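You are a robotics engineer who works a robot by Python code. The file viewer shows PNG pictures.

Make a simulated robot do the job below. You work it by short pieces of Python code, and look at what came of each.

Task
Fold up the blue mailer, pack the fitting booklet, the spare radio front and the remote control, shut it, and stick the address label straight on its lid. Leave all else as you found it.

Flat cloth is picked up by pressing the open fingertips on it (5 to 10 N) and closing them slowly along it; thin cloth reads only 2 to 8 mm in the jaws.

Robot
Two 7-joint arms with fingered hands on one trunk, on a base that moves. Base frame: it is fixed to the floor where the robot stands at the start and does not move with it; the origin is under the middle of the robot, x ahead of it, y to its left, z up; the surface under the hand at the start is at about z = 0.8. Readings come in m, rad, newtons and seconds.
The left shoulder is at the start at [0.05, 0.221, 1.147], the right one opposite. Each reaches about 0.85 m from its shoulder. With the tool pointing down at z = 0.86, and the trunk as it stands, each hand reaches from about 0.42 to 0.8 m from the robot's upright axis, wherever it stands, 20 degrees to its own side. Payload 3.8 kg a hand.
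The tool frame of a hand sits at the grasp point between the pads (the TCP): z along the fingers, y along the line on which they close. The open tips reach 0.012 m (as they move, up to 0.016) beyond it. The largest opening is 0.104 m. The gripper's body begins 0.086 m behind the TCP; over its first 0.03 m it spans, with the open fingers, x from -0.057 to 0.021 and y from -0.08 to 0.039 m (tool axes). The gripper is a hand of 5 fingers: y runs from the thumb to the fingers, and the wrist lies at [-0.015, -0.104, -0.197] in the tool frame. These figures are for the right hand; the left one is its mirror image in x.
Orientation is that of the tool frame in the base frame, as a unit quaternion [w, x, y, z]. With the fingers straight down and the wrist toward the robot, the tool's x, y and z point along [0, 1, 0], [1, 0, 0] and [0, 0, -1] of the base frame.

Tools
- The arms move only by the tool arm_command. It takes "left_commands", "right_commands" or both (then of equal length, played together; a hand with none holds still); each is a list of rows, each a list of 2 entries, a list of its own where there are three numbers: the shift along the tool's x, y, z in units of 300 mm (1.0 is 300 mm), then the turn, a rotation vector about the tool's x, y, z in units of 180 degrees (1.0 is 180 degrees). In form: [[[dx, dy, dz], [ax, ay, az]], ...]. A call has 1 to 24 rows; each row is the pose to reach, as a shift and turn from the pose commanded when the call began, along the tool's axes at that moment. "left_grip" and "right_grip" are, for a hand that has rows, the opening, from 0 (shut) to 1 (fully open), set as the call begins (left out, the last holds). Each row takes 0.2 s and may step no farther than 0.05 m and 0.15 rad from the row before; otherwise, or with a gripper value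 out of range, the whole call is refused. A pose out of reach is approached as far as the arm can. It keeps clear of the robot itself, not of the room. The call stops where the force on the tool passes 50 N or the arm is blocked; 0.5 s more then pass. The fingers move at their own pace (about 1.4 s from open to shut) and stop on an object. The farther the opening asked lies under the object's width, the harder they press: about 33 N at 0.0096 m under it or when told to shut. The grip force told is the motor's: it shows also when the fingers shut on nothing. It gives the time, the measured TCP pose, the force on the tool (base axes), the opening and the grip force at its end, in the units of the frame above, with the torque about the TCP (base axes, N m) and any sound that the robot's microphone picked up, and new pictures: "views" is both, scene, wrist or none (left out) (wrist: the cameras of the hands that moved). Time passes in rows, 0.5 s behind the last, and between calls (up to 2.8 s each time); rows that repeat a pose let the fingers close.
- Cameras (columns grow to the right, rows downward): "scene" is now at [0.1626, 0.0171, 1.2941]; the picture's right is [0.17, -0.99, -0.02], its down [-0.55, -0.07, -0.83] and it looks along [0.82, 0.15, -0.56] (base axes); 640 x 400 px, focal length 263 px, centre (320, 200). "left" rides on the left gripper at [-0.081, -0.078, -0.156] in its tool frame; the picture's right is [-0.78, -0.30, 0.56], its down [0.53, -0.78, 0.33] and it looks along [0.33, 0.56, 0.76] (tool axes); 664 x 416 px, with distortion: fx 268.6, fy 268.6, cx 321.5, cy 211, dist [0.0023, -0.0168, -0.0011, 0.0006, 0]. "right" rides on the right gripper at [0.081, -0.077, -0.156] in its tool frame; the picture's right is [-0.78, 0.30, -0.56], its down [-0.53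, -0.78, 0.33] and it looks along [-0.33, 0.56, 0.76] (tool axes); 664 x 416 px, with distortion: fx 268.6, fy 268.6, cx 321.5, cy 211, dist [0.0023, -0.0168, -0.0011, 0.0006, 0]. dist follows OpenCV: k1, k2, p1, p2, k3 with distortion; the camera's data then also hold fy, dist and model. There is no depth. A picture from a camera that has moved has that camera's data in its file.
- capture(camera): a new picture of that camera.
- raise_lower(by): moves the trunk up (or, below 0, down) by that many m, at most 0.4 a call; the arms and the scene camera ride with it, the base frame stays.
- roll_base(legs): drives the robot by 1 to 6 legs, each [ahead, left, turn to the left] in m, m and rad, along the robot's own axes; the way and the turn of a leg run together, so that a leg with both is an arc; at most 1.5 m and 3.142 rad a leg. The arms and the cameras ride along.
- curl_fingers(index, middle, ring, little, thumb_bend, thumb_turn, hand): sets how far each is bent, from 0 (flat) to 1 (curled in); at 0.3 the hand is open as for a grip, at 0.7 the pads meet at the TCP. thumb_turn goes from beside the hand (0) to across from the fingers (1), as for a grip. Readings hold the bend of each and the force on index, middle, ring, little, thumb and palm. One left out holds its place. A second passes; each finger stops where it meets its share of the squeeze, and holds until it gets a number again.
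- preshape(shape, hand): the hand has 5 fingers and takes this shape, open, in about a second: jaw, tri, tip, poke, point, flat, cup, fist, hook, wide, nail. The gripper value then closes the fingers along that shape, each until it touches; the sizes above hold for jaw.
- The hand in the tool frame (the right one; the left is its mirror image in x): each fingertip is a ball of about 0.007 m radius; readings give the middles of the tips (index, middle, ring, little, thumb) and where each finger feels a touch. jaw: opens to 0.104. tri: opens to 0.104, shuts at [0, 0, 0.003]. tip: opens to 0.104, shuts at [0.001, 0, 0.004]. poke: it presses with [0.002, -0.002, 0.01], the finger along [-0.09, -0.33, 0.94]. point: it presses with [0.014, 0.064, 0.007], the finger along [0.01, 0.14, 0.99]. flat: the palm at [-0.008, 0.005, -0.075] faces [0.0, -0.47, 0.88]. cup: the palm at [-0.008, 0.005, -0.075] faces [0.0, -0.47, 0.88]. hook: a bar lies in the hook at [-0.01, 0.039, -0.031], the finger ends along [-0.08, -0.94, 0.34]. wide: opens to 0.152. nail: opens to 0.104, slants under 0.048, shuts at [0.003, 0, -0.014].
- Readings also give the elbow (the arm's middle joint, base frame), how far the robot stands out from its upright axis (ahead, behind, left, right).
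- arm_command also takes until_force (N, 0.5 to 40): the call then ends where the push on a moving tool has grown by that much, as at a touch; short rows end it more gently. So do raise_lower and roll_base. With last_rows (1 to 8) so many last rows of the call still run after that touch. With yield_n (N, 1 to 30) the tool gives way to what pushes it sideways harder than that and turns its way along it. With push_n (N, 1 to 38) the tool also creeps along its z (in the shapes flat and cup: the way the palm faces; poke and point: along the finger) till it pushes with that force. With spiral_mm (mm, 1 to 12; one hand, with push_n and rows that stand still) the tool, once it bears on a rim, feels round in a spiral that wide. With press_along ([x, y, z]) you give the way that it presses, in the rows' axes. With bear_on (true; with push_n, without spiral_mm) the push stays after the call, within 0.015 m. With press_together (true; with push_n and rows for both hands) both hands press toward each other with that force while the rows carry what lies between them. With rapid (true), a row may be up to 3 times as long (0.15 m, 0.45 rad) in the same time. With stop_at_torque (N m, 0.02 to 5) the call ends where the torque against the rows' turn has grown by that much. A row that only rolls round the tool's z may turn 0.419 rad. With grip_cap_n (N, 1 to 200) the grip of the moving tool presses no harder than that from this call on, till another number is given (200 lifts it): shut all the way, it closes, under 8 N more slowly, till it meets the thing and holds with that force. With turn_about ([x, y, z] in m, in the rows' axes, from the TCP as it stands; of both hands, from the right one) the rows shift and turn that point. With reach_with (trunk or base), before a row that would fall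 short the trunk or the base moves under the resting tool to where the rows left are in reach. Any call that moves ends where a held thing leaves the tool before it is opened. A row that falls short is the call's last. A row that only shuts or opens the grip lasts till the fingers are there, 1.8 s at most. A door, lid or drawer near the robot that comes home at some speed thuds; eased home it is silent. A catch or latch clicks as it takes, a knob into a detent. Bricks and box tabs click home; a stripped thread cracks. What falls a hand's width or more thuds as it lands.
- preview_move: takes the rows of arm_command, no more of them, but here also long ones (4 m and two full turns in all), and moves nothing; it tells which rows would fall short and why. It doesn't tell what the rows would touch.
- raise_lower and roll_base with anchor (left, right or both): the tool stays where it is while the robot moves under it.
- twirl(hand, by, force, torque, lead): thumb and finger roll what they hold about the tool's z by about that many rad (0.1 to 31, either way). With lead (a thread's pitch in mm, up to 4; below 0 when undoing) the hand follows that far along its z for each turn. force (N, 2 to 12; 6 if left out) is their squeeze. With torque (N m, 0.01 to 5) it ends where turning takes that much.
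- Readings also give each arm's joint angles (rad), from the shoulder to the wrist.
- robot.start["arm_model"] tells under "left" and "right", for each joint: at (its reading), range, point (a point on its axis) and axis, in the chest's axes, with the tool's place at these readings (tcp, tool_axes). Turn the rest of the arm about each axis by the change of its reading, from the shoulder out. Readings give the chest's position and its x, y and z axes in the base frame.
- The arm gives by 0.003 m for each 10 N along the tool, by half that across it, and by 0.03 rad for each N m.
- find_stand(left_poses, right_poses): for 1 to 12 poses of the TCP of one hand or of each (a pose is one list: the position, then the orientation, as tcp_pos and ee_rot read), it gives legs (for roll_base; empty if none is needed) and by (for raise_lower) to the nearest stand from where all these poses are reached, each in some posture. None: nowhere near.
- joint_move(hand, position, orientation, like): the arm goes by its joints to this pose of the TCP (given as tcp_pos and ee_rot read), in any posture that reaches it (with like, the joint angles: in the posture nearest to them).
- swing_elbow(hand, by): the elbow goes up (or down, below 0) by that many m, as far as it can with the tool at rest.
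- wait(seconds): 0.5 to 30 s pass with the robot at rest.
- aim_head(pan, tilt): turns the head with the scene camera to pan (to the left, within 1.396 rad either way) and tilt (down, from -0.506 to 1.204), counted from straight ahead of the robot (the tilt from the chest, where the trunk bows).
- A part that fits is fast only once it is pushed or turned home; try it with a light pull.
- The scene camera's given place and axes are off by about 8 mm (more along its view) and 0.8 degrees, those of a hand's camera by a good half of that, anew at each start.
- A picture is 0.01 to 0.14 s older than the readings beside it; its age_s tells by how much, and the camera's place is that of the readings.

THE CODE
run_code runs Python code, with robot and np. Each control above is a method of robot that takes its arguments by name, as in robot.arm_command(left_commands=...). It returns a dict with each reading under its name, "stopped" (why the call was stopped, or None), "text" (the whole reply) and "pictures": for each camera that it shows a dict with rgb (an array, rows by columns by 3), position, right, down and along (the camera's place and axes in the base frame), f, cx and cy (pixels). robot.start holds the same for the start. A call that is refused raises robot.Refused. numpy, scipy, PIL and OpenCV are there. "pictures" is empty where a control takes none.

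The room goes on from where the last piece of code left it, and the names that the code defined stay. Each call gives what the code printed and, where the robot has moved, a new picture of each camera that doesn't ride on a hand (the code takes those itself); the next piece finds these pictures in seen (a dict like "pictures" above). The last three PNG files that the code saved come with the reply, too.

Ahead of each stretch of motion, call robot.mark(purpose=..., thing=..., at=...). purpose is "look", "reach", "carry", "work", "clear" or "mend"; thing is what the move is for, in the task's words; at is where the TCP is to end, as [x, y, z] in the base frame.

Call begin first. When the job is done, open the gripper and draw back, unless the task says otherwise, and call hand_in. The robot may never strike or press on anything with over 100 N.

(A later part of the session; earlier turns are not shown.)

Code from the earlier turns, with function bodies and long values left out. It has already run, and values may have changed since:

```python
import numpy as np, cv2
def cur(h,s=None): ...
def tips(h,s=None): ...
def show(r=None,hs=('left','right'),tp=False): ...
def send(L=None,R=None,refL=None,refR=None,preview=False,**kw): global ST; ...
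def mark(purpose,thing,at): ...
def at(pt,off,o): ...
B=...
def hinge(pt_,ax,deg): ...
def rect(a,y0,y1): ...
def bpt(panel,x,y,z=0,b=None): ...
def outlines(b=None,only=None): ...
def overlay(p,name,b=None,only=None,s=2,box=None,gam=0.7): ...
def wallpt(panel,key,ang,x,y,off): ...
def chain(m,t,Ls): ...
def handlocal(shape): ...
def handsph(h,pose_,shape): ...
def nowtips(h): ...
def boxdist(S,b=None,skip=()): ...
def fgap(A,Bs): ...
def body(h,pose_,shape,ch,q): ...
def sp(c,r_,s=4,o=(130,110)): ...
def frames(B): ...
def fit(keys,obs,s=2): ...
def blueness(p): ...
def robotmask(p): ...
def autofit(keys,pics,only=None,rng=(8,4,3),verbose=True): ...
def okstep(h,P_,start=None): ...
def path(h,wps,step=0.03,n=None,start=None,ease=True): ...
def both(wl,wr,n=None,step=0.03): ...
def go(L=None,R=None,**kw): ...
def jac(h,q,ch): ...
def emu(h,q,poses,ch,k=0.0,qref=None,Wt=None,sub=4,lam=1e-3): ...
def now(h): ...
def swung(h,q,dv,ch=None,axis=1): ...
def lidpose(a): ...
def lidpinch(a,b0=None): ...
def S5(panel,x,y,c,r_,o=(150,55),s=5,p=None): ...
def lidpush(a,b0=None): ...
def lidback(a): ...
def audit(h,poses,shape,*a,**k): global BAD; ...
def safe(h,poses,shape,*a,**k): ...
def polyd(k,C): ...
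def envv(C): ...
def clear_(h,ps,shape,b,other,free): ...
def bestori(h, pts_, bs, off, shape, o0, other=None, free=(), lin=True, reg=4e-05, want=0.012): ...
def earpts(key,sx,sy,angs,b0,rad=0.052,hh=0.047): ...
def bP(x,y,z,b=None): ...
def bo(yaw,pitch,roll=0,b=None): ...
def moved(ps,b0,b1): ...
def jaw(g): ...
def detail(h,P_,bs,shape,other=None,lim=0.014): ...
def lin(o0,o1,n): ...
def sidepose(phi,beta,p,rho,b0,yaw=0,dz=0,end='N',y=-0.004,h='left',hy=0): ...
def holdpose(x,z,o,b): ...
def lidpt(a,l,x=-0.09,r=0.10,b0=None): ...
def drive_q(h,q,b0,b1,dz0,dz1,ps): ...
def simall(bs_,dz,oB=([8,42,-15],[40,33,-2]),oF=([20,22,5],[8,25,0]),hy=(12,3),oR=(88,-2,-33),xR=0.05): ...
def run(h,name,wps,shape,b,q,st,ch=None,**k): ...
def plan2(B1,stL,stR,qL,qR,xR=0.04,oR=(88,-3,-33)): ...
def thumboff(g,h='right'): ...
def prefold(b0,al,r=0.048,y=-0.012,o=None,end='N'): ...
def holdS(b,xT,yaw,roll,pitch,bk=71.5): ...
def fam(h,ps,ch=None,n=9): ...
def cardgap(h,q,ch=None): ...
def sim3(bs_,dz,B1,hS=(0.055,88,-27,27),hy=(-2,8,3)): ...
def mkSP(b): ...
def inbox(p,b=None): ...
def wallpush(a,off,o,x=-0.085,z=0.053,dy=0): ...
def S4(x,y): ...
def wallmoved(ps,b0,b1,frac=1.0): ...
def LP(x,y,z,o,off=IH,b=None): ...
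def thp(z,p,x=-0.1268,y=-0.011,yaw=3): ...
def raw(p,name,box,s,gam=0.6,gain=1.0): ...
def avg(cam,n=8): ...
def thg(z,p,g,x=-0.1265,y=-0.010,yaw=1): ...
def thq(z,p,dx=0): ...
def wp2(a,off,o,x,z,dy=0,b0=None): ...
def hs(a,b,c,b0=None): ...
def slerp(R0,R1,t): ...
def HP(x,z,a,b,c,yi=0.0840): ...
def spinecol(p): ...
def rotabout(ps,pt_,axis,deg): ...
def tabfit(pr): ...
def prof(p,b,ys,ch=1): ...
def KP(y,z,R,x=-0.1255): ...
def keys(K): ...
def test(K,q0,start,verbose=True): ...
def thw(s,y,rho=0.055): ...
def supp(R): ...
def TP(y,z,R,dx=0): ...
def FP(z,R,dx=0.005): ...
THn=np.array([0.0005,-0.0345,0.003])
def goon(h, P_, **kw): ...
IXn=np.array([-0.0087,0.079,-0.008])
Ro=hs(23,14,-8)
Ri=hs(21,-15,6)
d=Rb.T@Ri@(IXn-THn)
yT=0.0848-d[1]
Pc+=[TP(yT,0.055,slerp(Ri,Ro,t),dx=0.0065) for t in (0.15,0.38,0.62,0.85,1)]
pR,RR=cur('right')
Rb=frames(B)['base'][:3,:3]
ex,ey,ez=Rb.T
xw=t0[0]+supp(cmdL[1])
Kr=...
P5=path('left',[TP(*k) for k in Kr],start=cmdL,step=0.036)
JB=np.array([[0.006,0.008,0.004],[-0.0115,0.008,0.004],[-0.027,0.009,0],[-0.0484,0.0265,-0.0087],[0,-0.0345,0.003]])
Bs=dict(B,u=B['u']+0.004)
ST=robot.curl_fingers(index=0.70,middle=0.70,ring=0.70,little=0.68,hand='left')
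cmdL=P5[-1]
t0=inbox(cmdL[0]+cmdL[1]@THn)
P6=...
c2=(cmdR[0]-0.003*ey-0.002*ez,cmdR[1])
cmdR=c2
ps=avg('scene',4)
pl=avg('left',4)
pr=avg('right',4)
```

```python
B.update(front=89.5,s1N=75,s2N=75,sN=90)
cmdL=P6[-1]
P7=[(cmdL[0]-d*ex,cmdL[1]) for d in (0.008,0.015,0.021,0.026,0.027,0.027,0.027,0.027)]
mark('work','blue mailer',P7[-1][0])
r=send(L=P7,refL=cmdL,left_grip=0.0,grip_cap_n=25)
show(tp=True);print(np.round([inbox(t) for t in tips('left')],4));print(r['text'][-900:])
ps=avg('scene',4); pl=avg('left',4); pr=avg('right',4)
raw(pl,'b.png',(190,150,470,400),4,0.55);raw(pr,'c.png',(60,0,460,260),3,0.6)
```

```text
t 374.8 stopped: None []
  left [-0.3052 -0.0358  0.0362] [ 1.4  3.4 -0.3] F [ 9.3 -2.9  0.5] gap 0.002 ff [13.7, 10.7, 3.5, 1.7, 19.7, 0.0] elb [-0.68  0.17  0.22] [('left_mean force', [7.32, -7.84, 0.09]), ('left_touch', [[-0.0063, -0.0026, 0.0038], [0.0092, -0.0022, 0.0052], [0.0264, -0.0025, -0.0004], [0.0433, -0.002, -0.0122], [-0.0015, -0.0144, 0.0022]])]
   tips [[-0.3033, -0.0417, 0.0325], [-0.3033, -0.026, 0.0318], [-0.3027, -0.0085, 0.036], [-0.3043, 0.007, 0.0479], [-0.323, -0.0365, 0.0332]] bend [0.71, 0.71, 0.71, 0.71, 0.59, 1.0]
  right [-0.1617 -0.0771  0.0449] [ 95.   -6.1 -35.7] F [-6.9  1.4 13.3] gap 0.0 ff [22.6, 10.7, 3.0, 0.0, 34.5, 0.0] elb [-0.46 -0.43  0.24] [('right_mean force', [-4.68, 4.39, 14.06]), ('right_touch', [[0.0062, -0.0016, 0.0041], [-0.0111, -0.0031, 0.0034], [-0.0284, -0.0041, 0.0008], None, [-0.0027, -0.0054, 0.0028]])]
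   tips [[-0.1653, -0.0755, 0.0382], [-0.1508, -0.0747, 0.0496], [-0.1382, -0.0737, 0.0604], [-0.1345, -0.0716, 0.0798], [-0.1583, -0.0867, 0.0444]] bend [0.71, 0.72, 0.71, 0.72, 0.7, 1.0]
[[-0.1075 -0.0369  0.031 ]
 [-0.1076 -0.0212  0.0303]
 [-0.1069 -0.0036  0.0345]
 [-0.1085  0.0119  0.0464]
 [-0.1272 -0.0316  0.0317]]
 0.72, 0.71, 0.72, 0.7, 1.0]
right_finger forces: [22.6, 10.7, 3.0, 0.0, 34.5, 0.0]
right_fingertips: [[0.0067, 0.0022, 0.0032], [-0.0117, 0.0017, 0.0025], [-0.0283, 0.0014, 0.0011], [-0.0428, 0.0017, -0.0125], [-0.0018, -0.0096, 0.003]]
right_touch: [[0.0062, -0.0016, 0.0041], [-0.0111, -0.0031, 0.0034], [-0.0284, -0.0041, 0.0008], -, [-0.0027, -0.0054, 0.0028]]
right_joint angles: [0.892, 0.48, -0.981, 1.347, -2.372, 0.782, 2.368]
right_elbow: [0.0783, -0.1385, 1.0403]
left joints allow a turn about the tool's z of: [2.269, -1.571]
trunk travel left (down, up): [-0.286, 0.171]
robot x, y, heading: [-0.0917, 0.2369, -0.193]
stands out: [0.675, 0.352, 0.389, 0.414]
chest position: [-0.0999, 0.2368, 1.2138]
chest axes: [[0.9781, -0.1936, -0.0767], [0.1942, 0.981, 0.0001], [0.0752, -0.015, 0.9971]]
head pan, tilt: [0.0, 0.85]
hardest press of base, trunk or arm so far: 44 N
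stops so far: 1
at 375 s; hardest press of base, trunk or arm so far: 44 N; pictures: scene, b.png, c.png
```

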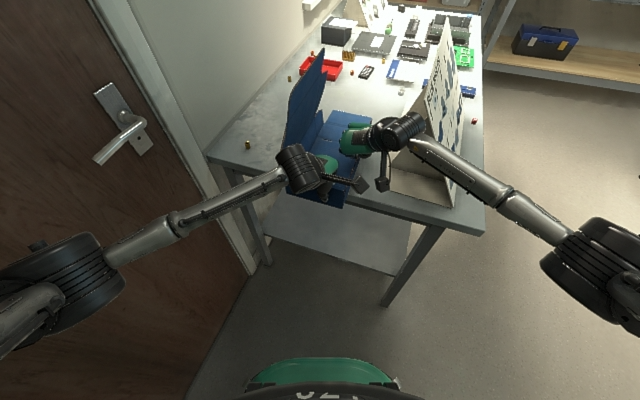

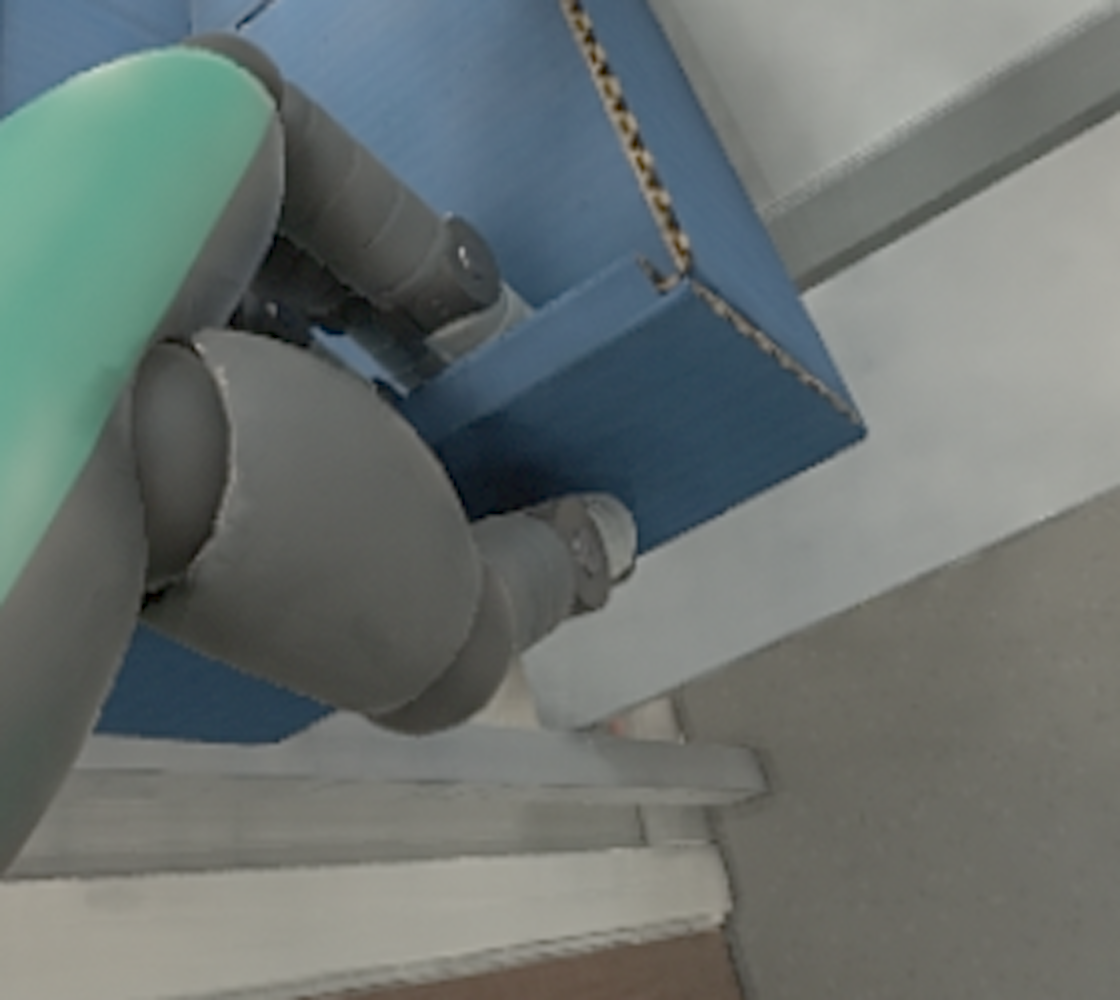

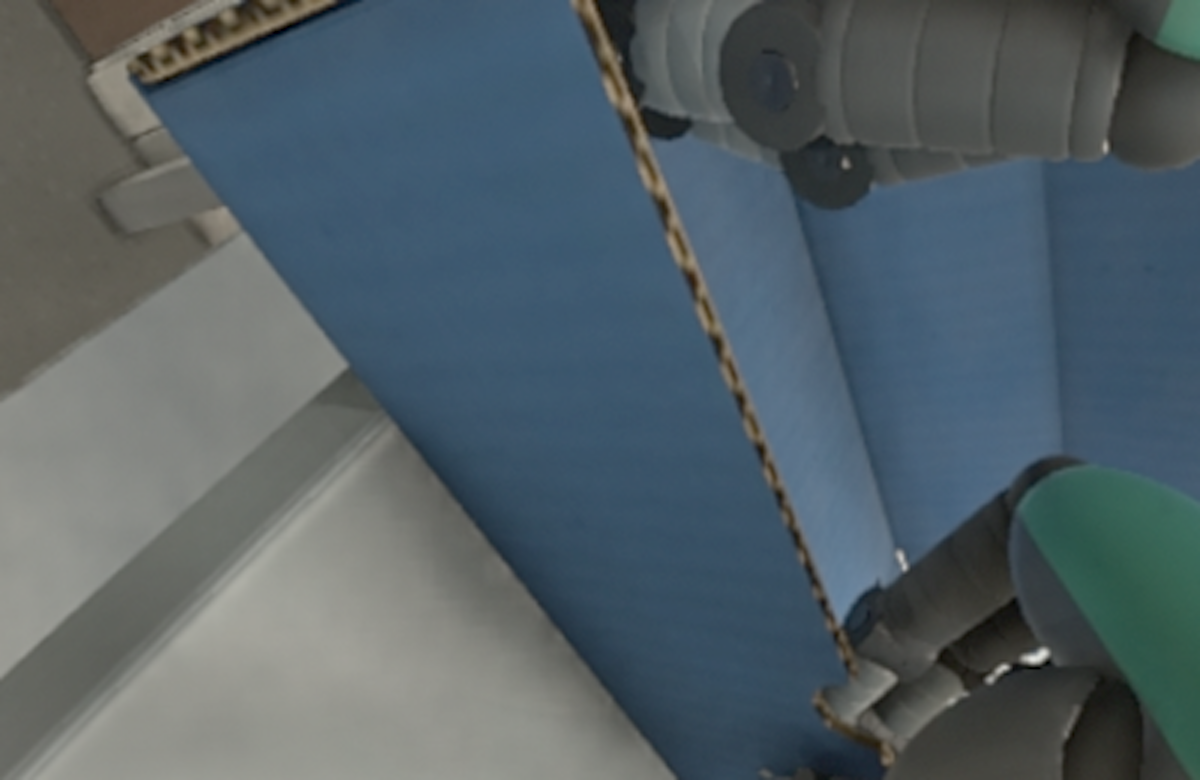

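```python
print([k for k in r.keys()]);print(r['text'][:1500])
B.update(s1N=90,s2N=90,sN=90,u=B['u']-0.004)
autofit(['u','v','yaw','front','lid','sN'],[ps,pr])
overlay(pl,'b.png');overlay(pr,'c.png')
```

```text
['stopped', 'text', 't', 'left_tcp_pos', 'left_ee_rot', 'left_ft_force', 'left_mean force', 'left_torque', 'left_finger_gap', 'left_gripper_force', 'left_shape', 'left_bend', 'left_finger forces', 'left_fingertips', 'left_touch', 'left_joint angles', 'left_elbow', 'right_tcp_pos', 'right_ee_rot', 'right_ft_force', 'right_mean force', 'right_torque', 'right_finger_gap', 'right_gripper_force', 'right_shape', 'right_bend', 'right_finger forces', 'right_fingertips', 'right_touch', 'right_joint angles', 'right_elbow', "left joints allow a turn about the tool's z of", 'trunk travel left (down, up)', 'robot x, y, heading', 'stands out', 'chest position', 'chest axes', 'head pan, tilt', 'hardest press of base, trunk or arm so far', 'stops so far', 'pictures']
t: 374.8
left_tcp_pos: [0.4143, 0.1246, 0.8362]
left_ee_rot: [0.027, 0.864, 0.503, 0.013]
left_ft_force: [6.5, -7.3, 0.5]
left_mean force: [7.32, -7.84, 0.09]
left_torque: [-0.12, 0.0, -0.16]
left_finger_gap: 0.002
left_gripper_force: 25.2
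left_shape: jaw
left_bend: [0.71, 0.71, 0.71, 0.71, 0.59, 1.0]
left_finger forces: [13.7, 10.7, 3.5, 1.7, 19.7, 0.0]
left_fingertips: [[-0.006, 0.0015, 0.0038], [0.0097, 0.0018, 0.0045], [0.0272, 0.0031, 0.0003], [0.0427, 0.0026, -0.0118], [-0.0003, -0.018, 0.0019]]
left_touch: [[-0.0063, -0.0026, 0.0038], [0.0092, -0.0022, 0.0052], [0.0264, -0.0025, -0.0004], [0.0433, -0.002, -0.0122], [-0.0015, -0.0144, 0.0022]]
left_joint angles: [0.841, 0.422, -1.15, 1.67, 0.361, -1.136, 0.831]
left_elbow: [0.1979, 0.4993, 1.0198]
right_tcp_pos: [0.5161, 0.0154, 0.8449]
right_ee_rot: [0.287, 0.229, 0.923, -0.118]
right_ft_force: [-5.2, 4.7, 13.3]
right_mean force: [-4.68, 4.39, 14.06]
right_torque: [-0.02, -0.07, -0.02]
right_finger_gap: 0.0
right_gripper_force: 32.8
right_shape: jaw
right_bend: [0.71, 0.72, 0.71, 0.72, 0.7, 1.0]
right_finger forces: [22.6, 10.7, 3.0, 0.0, 34.5, 0.0]
right_fingertips: [[0.0067, 0.0022, 0.0032], [-0.0117, 0.0017, 0.0025], [-0.0283, 0.0014, 0.0011], [-0.0428, 0.0017, -0.0125], [-0.0018, -0.0096, 0.003]]
right_touch: [[0.0062, -0.0016, 0.0041], [-0.0111, -0.0031, 0.0034], [-0.0284, -0.0041, 0.0008], -, [-0.0027, -0.0054, 0.0028]]
right_joint angles: [0.892, 0.48, -0.981, 1.347, -2.372, 0.782, 2.368]
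right_elbow: [0.0783, -
{'u': -0.1999, 'v': -0.0029, 'yaw': 1.0, 'front': 90.2, 'lid': 13.5, 'sN': 83.4} n [113, 68] med 0.49
at 375 s; hardest press of base, trunk or arm so far: 44 N; pictures: b.png, c.png
```

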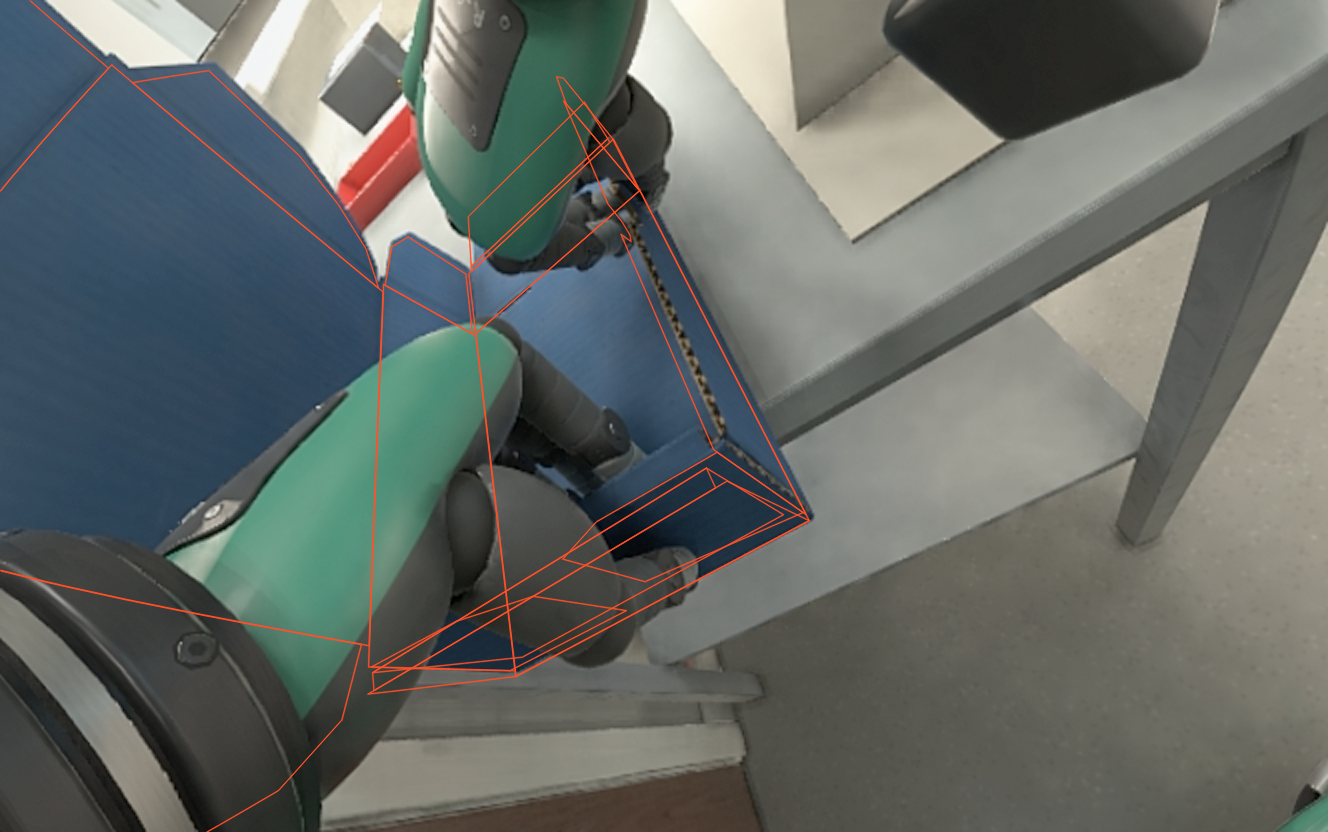

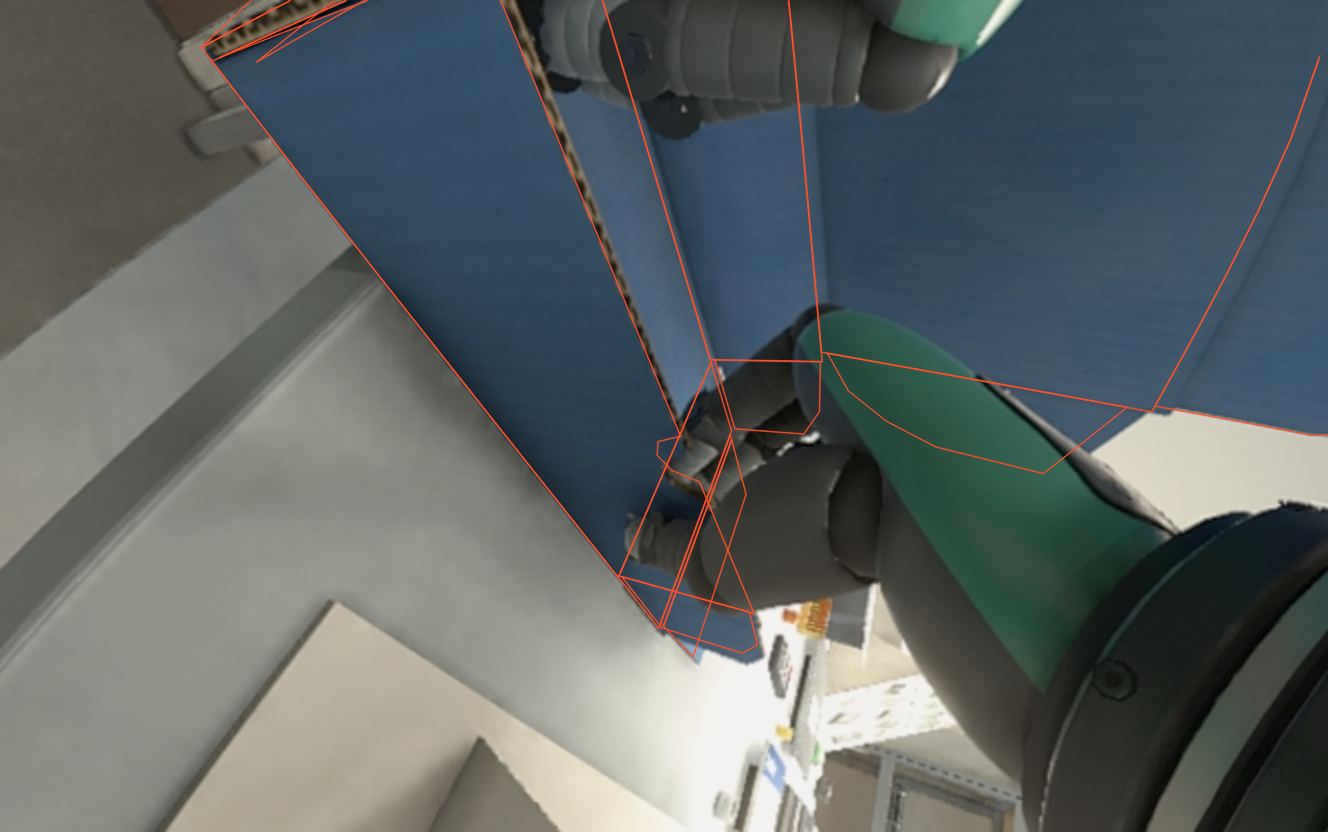

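```python
cmdL=P7[-1]
P8=[(cmdL[0]+d*ex,cmdL[1]) for d in (0.005,0.008,0.009,0.009)]
mark('clear','blue mailer',P8[-1][0])
r=send(L=P8,refL=cmdL,left_grip=0.22,grip_cap_n=40)
show(tp=True);print(np.round([inbox(t) for t in tips('left')],4));print([k for k in r if not k.startswith(('left','right'))])
ps=avg('scene',4); pl=avg('left',4); pr=avg('right',4)
raw(pl,'b.png',(190,150,470,400),4,0.55)
```

```text
t 376.2 stopped: None []
  left [-0.3011 -0.0355  0.0364] [ 1.6  3.  -0. ] F [-1.5 -0.2  1.3] gap 0.0268 ff [0.0, 0.8, 0.3, 0.0, 2.8, 0.0] elb [-0.68  0.17  0.22] [('left_touch', [None, [0.0106, 0.0133, 0.0076], [0.0274, 0.0117, 0.0034], None, [0.0, -0.0186, 0.0036]])]
   tips [[-0.2778, -0.041, 0.0335], [-0.2819, -0.0236, 0.0335], [-0.284, -0.0068, 0.0374], [-0.2821, 0.0073, 0.0491], [-0.3261, -0.0364, 0.0306]] bend [0.58, 0.61, 0.62, 0.62, 0.59, 1.0]
  right [-0.1618 -0.0772  0.045 ] [ 94.9  -6.2 -35.9] F [-3.8  2.4 12.9] gap 0.0 ff [23.0, 10.7, 2.7, 0.0, 34.0, 0.0] elb [-0.46 -0.43  0.24] [('right_touch', [[0.0068, -0.0019, 0.0034], [-0.0108, -0.0037, 0.0031], [-0.0273, -0.0043, 0.0015], None, [-0.0028, -0.0052, 0.0028]])]
   tips [[-0.1654, -0.0757, 0.0383], [-0.151, -0.0749, 0.0497], [-0.1384, -0.0739, 0.0606], [-0.1347, -0.0719, 0.08], [-0.1584, -0.0869, 0.0445]] bend [0.71, 0.72, 0.71, 0.72, 0.7, 1.0]
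[[-0.0785 -0.0367  0.032 ]
 [-0.0823 -0.0193  0.032 ]
 [-0.0841 -0.0025  0.0359]
 [-0.082   0.0117  0.0476]
 [-0.1268 -0.0313  0.0291]]
['stopped', 'text', 't', 'trunk travel left (down, up)', 'robot x, y, heading', 'stands out', 'chest position', 'chest axes', 'head pan, tilt', 'hardest press of base, trunk or arm so far', 'stops so far', 'pictures']
at 376 s; hardest press of base, trunk or arm so far: 44 N; pictures: scene, b.png
```

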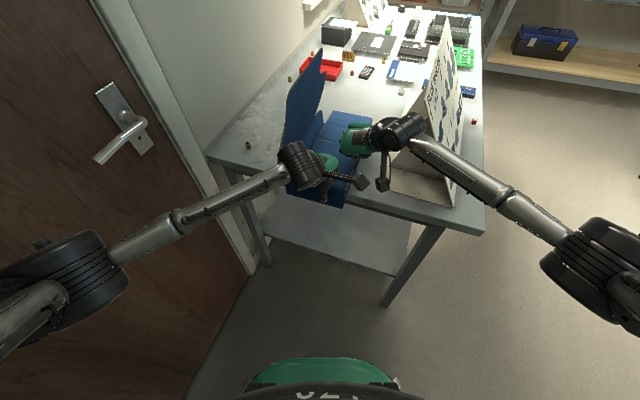

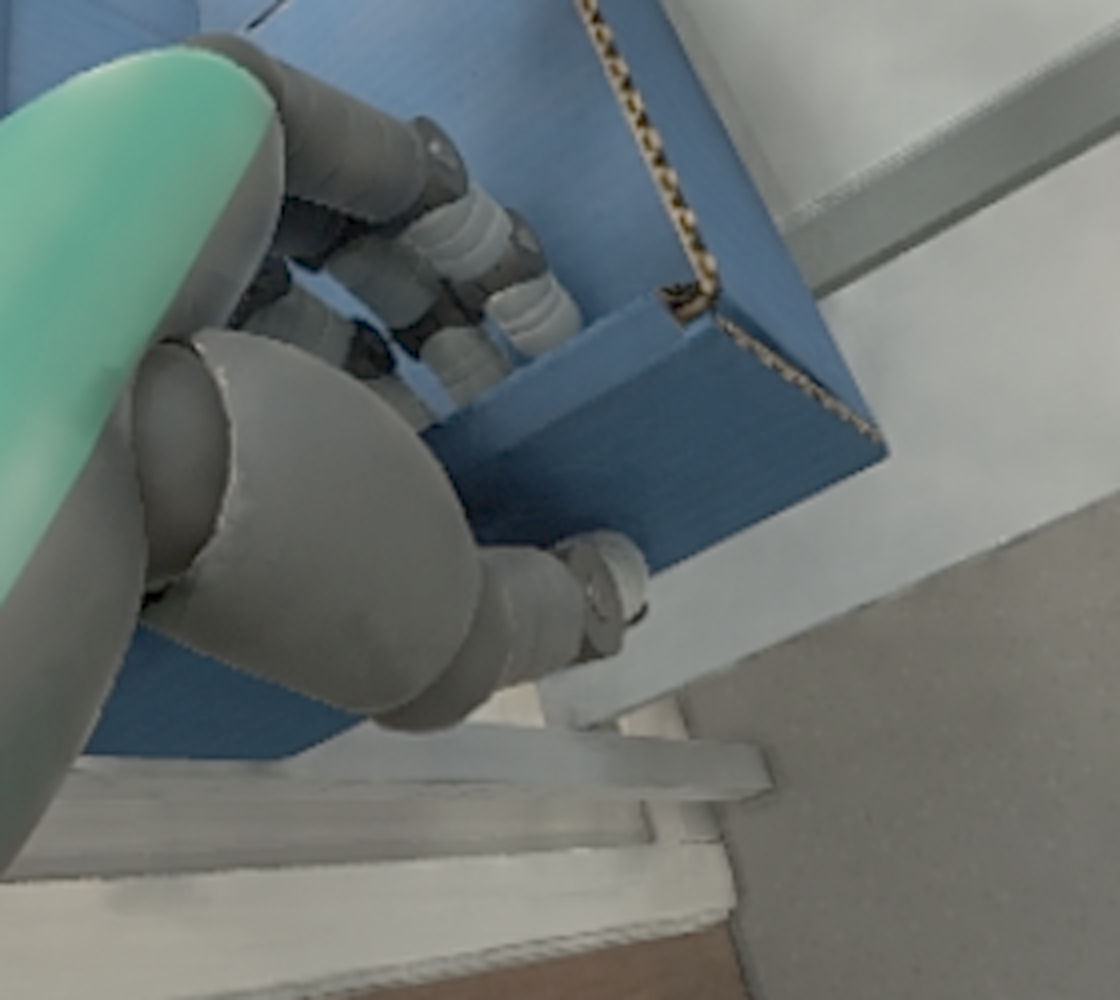

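```python
cmdL=P8[-1];B.update(sN=89,s1N=77,s2N=77,u=-0.199)
c=cmdL[0]+cmdL[1]@np.array([0,-0.022,0.003])
Rn=hs(84,0,-88)
P9=[at(c-0.016*t*ez,(0,-0.022,0.003),slerp(cmdL[1],Rn,t)) for t in (0.3,0.7,1)]
S,q=audit('left',P9,nowtips('left'),bs=B,lim=0.012,other=now('right'),skip=('thumbtip','s2N'))
mark('work','blue mailer',P9[-1][0])
r=send(L=P9,refL=cmdL);show(tp=True,hs=('left',));print(np.round([inbox(t) for t in tips('left')],4))
assert not r['stopped'] and abs(r['left_ft_force'][2])<10
r=send(L=[P9[-1]]*5,refL=P9[-1],left_grip=0.0,grip_cap_n=200)
show(tp=True);print(np.round([inbox(t) for t in tips('left')],4));print([k for k in r if not k.startswith(('left','right'))],r['left_gripper_force'])
pl=avg('left',4);raw(pl,'b.png',(190,120,470,370),4,0.55)
```

```text
left err 0.000 {'base': (0.008, 'f1tip', 2), 'sN': (0.009, 'thumb', 0), 's1N': (0.011, 'thenar', 0), 'other': (0.024, 'mcp', 'palm', 0)} min|j6| 1.08 limit j2 0.80 q [ 0.81  0.4  -1.16  1.62  0.27 -1.08  0.88]
t 377.4 stopped: None []
  left [-0.3035 -0.0353  0.0257] [ 2.9  5.7 -0.5] F [-8.6  1.   9.3] gap 0.0234 ff [0.1, 1.4, 0.6, 0.0, 10.3, 0.0] elb [-0.69  0.17  0.21] [('left_touch', [None, [0.0109, 0.0085, 0.0029], [0.0284, 0.0085, 0.0002], None, [0.0008, -0.0118, 0.0025]])]
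   tips [[-0.2874, -0.0404, 0.0246], [-0.2885, -0.0234, 0.0256], [-0.2892, -0.0073, 0.0278], [-0.2893, 0.0071, 0.0394], [-0.3216, -0.0354, 0.0225]] bend [0.65, 0.65, 0.64, 0.64, 0.61, 1.0]
[[-0.089  -0.036   0.0231]
 [-0.0898 -0.019   0.0241]
 [-0.0903 -0.0029  0.0263]
 [-0.0901  0.0115  0.0379]
 [-0.1231 -0.0303  0.021 ]]
t 378.8 stopped: None []
  left [-0.3041 -0.0342  0.0199] [ 2.6  5.7 -0.2] F [-11.5   2.7   2.5] gap 0.0147 ff [7.1, 5.0, 2.6, 0.3, 27.5, 0.1] elb [-0.69  0.17  0.21] [('left_mean force', [-8.37, 7.54, 3.06]), ('left_touch', [[-0.0061, 0.0042, 0.0001], [0.0115, 0.0049, 0.0025], [0.0263, 0.0066, -0.0019], None, [-0.0008, -0.0049, 0.0006]])]
   tips [[-0.294, -0.0401, 0.0201], [-0.2942, -0.022, 0.0182], [-0.2934, -0.006, 0.0221], [-0.2923, 0.0084, 0.033], [-0.3147, -0.0341, 0.0188]] bend [0.71, 0.69, 0.68, 0.66, 0.64, 1.0]
  right [-0.1551 -0.0819  0.045 ] [ 94.7  -6.5 -36.1] F [ 9.  -2.3 11.8] gap 0.0 ff [22.5, 8.2, 1.8, 0.0, 33.6, 0.1] elb [-0.46 -0.43  0.24] [('right_mean force', [5.41, -4.2, 11.84]), ('right_touch', [[0.0063, -0.0004, 0.0038], [-0.0111, -0.0039, 0.003], [-0.0277, -0.0056, 0.0017], None, [-0.0025, -0.0049, 0.0028]])]
   tips [[-0.158, -0.0797, 0.0391], [-0.1442, -0.0796, 0.0497], [-0.1316, -0.0788, 0.0607], [-0.128, -0.0766, 0.0801], [-0.151, -0.0908, 0.0454]] bend [0.71, 0.72, 0.71, 0.72, 0.7, 1.0]
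[[-0.0957 -0.0356  0.0186]
 [-0.0955 -0.0175  0.0167]
 [-0.0944 -0.0014  0.0206]
 [-0.093   0.013   0.0315]
 [-0.1162 -0.0292  0.0173]]
['stopped', 'text', 't', 'trunk travel left (down, up)', 'robot x, y, heading', 'stands out', 'chest position', 'chest axes', 'head pan, tilt', 'hardest press of base, trunk or arm so far', 'stops so far', 'pictures'] 32.6
at 379 s; hardest press of base, trunk or arm so far: 44 N; pictures: scene, b.png
```

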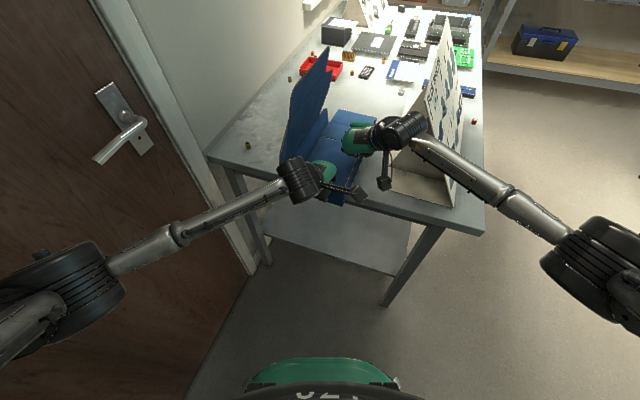

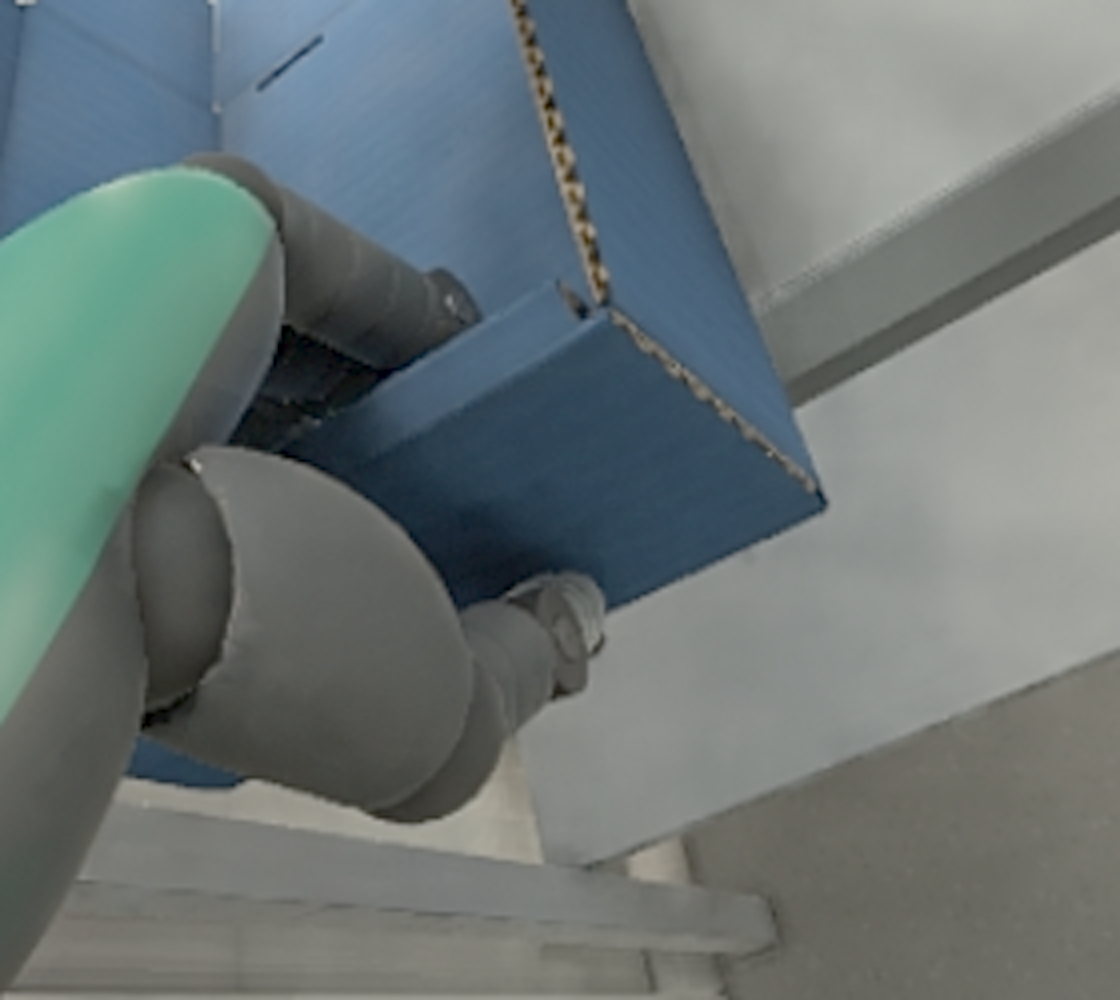

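```python
cmdL=P9[-1]
P10=[(cmdL[0]-d*ex-0.001*ez,cmdL[1]) for d in (0.005,0.010,0.015,0.018,0.018)]
mark('work','blue mailer',P10[-1][0])
r=send(L=P10,refL=cmdL)
show(tp=True);print(np.round([inbox(t) for t in tips('left')],4));print([k for k in r if not k.startswith(('left','right'))],r['left_gripper_force'],r['left_torque'],r['left_fingertips'])
pl=avg('left',4);raw(pl,'b.png',(190,120,470,370),4,0.55)
```

```text
t 380.2 stopped: None []
  left [-0.3161 -0.0379  0.0196] [ 2.3  6.3 -0.2] F [ 6.9 -0.9 -0.1] gap 0.0109 ff [15.4, 10.5, 4.7, 2.1, 25.4, 0.0] elb [-0.7   0.18  0.21] [('left_touch', [[-0.0094, 0.0071, 0.0022], [0.0108, 0.0075, 0.0026], [0.0273, 0.0076, -0.0014], [0.0417, 0.0102, -0.0131], [-0.0011, -0.0022, 0.0011]])]
   tips [[-0.3052, -0.046, 0.0186], [-0.3048, -0.0266, 0.0178], [-0.304, -0.01, 0.0211], [-0.3052, 0.0045, 0.033], [-0.3225, -0.0387, 0.0185]] bend [0.69, 0.67, 0.67, 0.67, 0.67, 1.0]
  right [-0.1601 -0.0783  0.0439] [ 95.1  -6.2 -35.9] F [-2.6  0.1 11.8] gap 0.0 ff [21.4, 10.4, 3.6, 0.0, 34.3, 0.1] elb [-0.45 -0.44  0.24] [('right_touch', [[0.0057, -0.0012, 0.0037], [-0.0109, -0.0025, 0.0029], [-0.0274, -0.0038, 0.0012], None, [-0.0029, -0.0047, 0.0023]])]
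   tips [[-0.1637, -0.0764, 0.038], [-0.1493, -0.0759, 0.0486], [-0.1367, -0.075, 0.0595], [-0.133, -0.0729, 0.0789], [-0.156, -0.0871, 0.0442]] bend [0.71, 0.71, 0.71, 0.72, 0.7, 1.0]
[[-0.107  -0.0413  0.0171]
 [-0.1062 -0.0218  0.0163]
 [-0.1051 -0.0053  0.0196]
 [-0.106   0.0092  0.0315]
 [-0.1241 -0.0337  0.017 ]]
['stopped', 'text', 't', 'trunk travel left (down, up)', 'robot x, y, heading', 'stands out', 'chest position', 'chest axes', 'head pan, tilt', 'hardest press of base, trunk or arm so far', 'stops so far', 'pictures'] 33.0 [-0.02, 0.01, -0.21] [[-0.0086, 0.0103, 0.0022], [0.0108, 0.0114, 0.003], [0.0273, 0.0133, -0.0002], [0.0418, 0.014, -0.0121], [-0.0006, -0.0066, 0.0004]]
at 380 s; hardest press of base, trunk or arm so far: 44 N; pictures: scene, b.png
```

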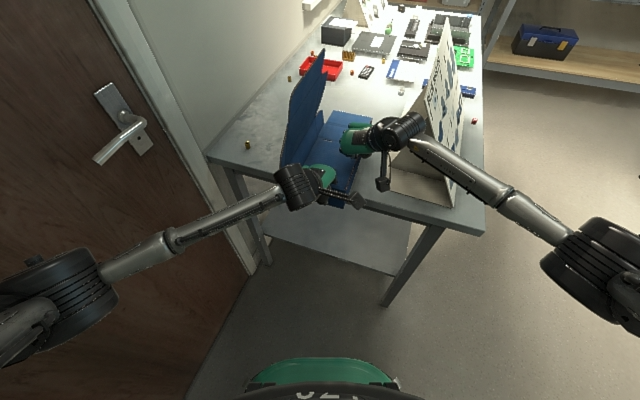

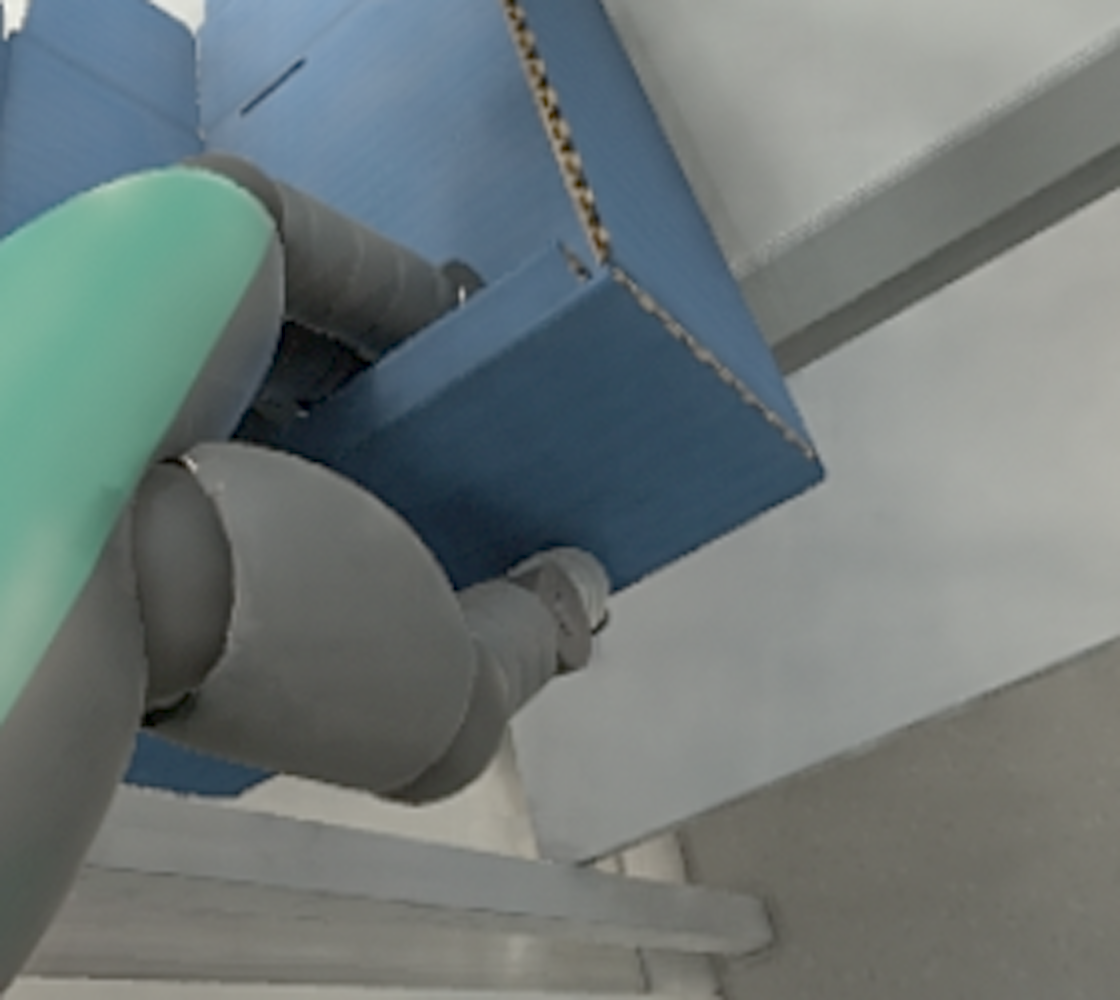

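```python
print([l for l in r['text'].split('\n') if not l.startswith(('left','right'))])
cmdL=P10[-1]
P11=[(cmdL[0]+d*ex,cmdL[1]) for d in (0.003,0.005,0.005)]
mark('clear','blue mailer',P11[-1][0])
r=send(L=P11,refL=cmdL,left_grip=0.2)
show(tp=True);print(np.round([inbox(t) for t in tips('left')],4));print([l for l in r['text'].split('\n') if not l.startswith(('left','right'))])
pl=avg('left',4);raw(pl,'b.png',(190,120,470,370),4,0.55)
```

```text
['t: 380.2', 'trunk travel left (down, up): [-0.286, 0.171]', 'robot x, y, heading: [-0.0917, 0.2369, -0.193]', 'stands out: [0.676, 0.352, 0.396, 0.415]', 'chest position: [-0.1002, 0.2373, 1.2143]', 'chest axes: [[0.9781, -0.1936, -0.0767], [0.1942, 0.981, 0.0002], [0.0752, -0.015, 0.9971]]', 'head pan, tilt: [0.0, 0.85]', 'hardest press of base, trunk or arm so far: 44 N', 'stops so far: 1']
t 382.0 stopped: None []
  left [-0.3142 -0.0353  0.0183] [ 2.7  5.9 -0.2] F [-3.2  1.1  0.1] gap 0.0214 ff [1.3, 0.3, 0.3, 0.0, 5.3, 0.1] elb [-0.7   0.17  0.21] [('left_touch', [[-0.0059, 0.0082, 0.0026], [0.011, 0.0086, 0.0021], None, None, [-0.0009, -0.0041, 0.0009]])]
   tips [[-0.2994, -0.04, 0.017], [-0.2993, -0.0234, 0.016], [-0.3014, -0.0075, 0.0204], [-0.2995, 0.008, 0.0325], [-0.3241, -0.0358, 0.017]] bend [0.67, 0.65, 0.64, 0.64, 0.64, 1.0]
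  right [-0.1603 -0.0783  0.0439] [ 95.1  -6.3 -35.9] F [-1.   0.7 11.2] gap 0.0 ff [21.5, 10.2, 3.4, 0.0, 33.9, 0.0] elb [-0.45 -0.44  0.24] [('right_touch', [[0.0055, -0.0008, 0.0047], [-0.0113, -0.0019, 0.0033], [-0.0284, -0.0046, 0.0014], None, [-0.0032, -0.0052, 0.0033]])]
   tips [[-0.1638, -0.0764, 0.0379], [-0.1494, -0.0759, 0.0486], [-0.1368, -0.0749, 0.0595], [-0.1332, -0.0728, 0.0789], [-0.1561, -0.0871, 0.0442]] bend [0.71, 0.71, 0.71, 0.72, 0.7, 1.0]
[[-0.1011 -0.0354  0.0155]
 [-0.1007 -0.0188  0.0145]
 [-0.1024 -0.0028  0.0189]
 [-0.1003  0.0126  0.031 ]
 [-0.1256 -0.0307  0.0155]]
['t: 382.0', 'trunk travel left (down, up): [-0.286, 0.171]', 'robot x, y, heading: [-0.0917, 0.2369, -0.193]', 'stands out: [0.676, 0.352, 0.394, 0.414]', 'chest position: [-0.1008, 0.2376, 1.2147]', 'chest axes: [[0.9782, -0.1935, -0.0759], [0.194, 0.981, -0.0006], [0.0746, -0.0142, 0.9971]]', 'head pan, tilt: [0.0, 0.85]', 'hardest press of base, trunk or arm so far: 44 N', 'stops so far: 1']
at 382 s; hardest press of base, trunk or arm so far: 44 N; pictures: scene, b.png
```

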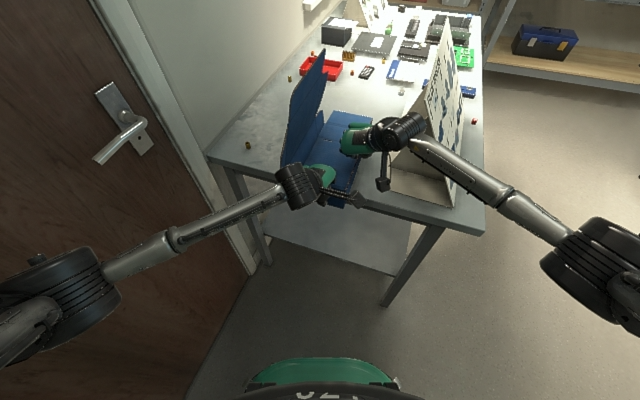

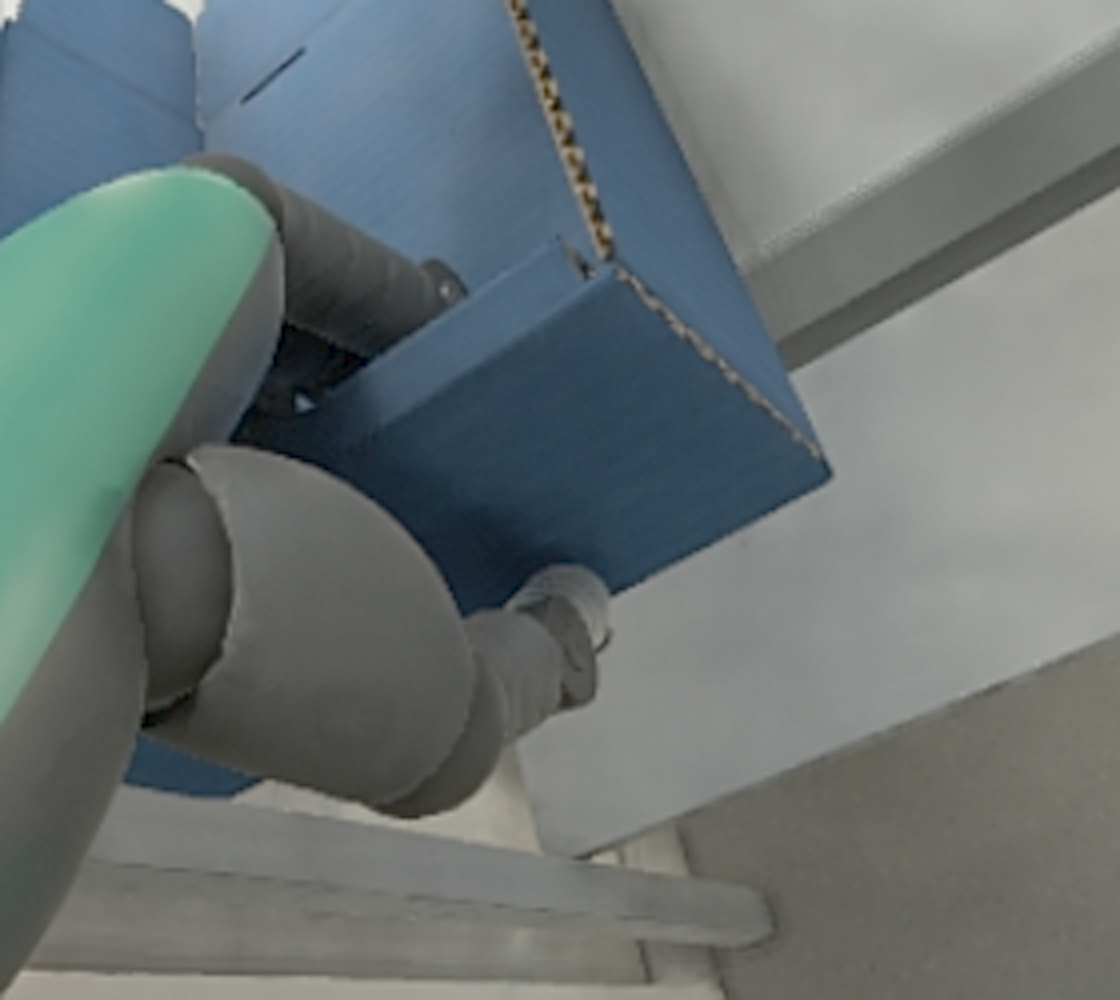

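```python
cmdL=P11[-1]
P12=[(cmdL[0]+d*ex+0.001*ez,cmdL[1]) for d in (0.001,0.002,0.002)]
mark('clear','blue mailer',P12[-1][0])
r=send(L=P12,refL=cmdL,left_grip=0.3)
show(tp=True);print(np.round([inbox(t) for t in tips('left')],4));print([l for l in r['text'].split('\n') if not l.startswith(('left','right'))][:3])
pl=avg('left',4);raw(pl,'b.png',(190,120,470,370),4,0.55)
```

```text
t 383.2 stopped: None []
  left [-0.311  -0.0358  0.0206] [ 2.6  6.2 -0.4] F [ 0.2 -1.1 -0.2] gap 0.0315 ff [0.1, 0.4, 0.3, 0.0, 0.0, 0.0] elb [-0.7   0.17  0.21] [('left_touch', [None, [0.0114, 0.0136, 0.003], None, None, None])]
   tips [[-0.2897, -0.041, 0.0212], [-0.2908, -0.0234, 0.0194], [-0.2911, -0.0077, 0.0234], [-0.2923, 0.0072, 0.035], [-0.3271, -0.0373, 0.0182]] bend [0.61, 0.61, 0.6, 0.61, 0.59, 1.0]
  right [-0.1602 -0.0785  0.0439] [ 95.   -6.3 -35.9] F [-2.5  0.7 11.8] gap 0.0 ff [21.6, 10.2, 3.3, 0.0, 34.1, 0.0] elb [-0.45 -0.44  0.24] [('right_touch', [[0.0055, -0.0015, 0.0037], [-0.0112, -0.0025, 0.0025], [-0.0279, -0.0049, 0.001], None, [-0.0026, -0.0056, 0.0034]])]
   tips [[-0.1637, -0.0766, 0.038], [-0.1493, -0.0761, 0.0486], [-0.1367, -0.0751, 0.0595], [-0.133, -0.073, 0.0789], [-0.156, -0.0873, 0.0442]] bend [0.71, 0.71, 0.71, 0.72, 0.7, 1.0]
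[[-0.0914 -0.0365  0.0197]
 [-0.0921 -0.0189  0.0179]
 [-0.0922 -0.0032  0.0219]
 [-0.0931  0.0117  0.0335]
 [-0.1286 -0.0322  0.0167]]
['t: 383.2', 'trunk travel left (down, up): [-0.286, 0.171]', 'robot x, y, heading: [-0.0917, 0.2368, -0.193]']
at 383 s; hardest press of base, trunk or arm so far: 44 N; pictures: scene, b.png
```

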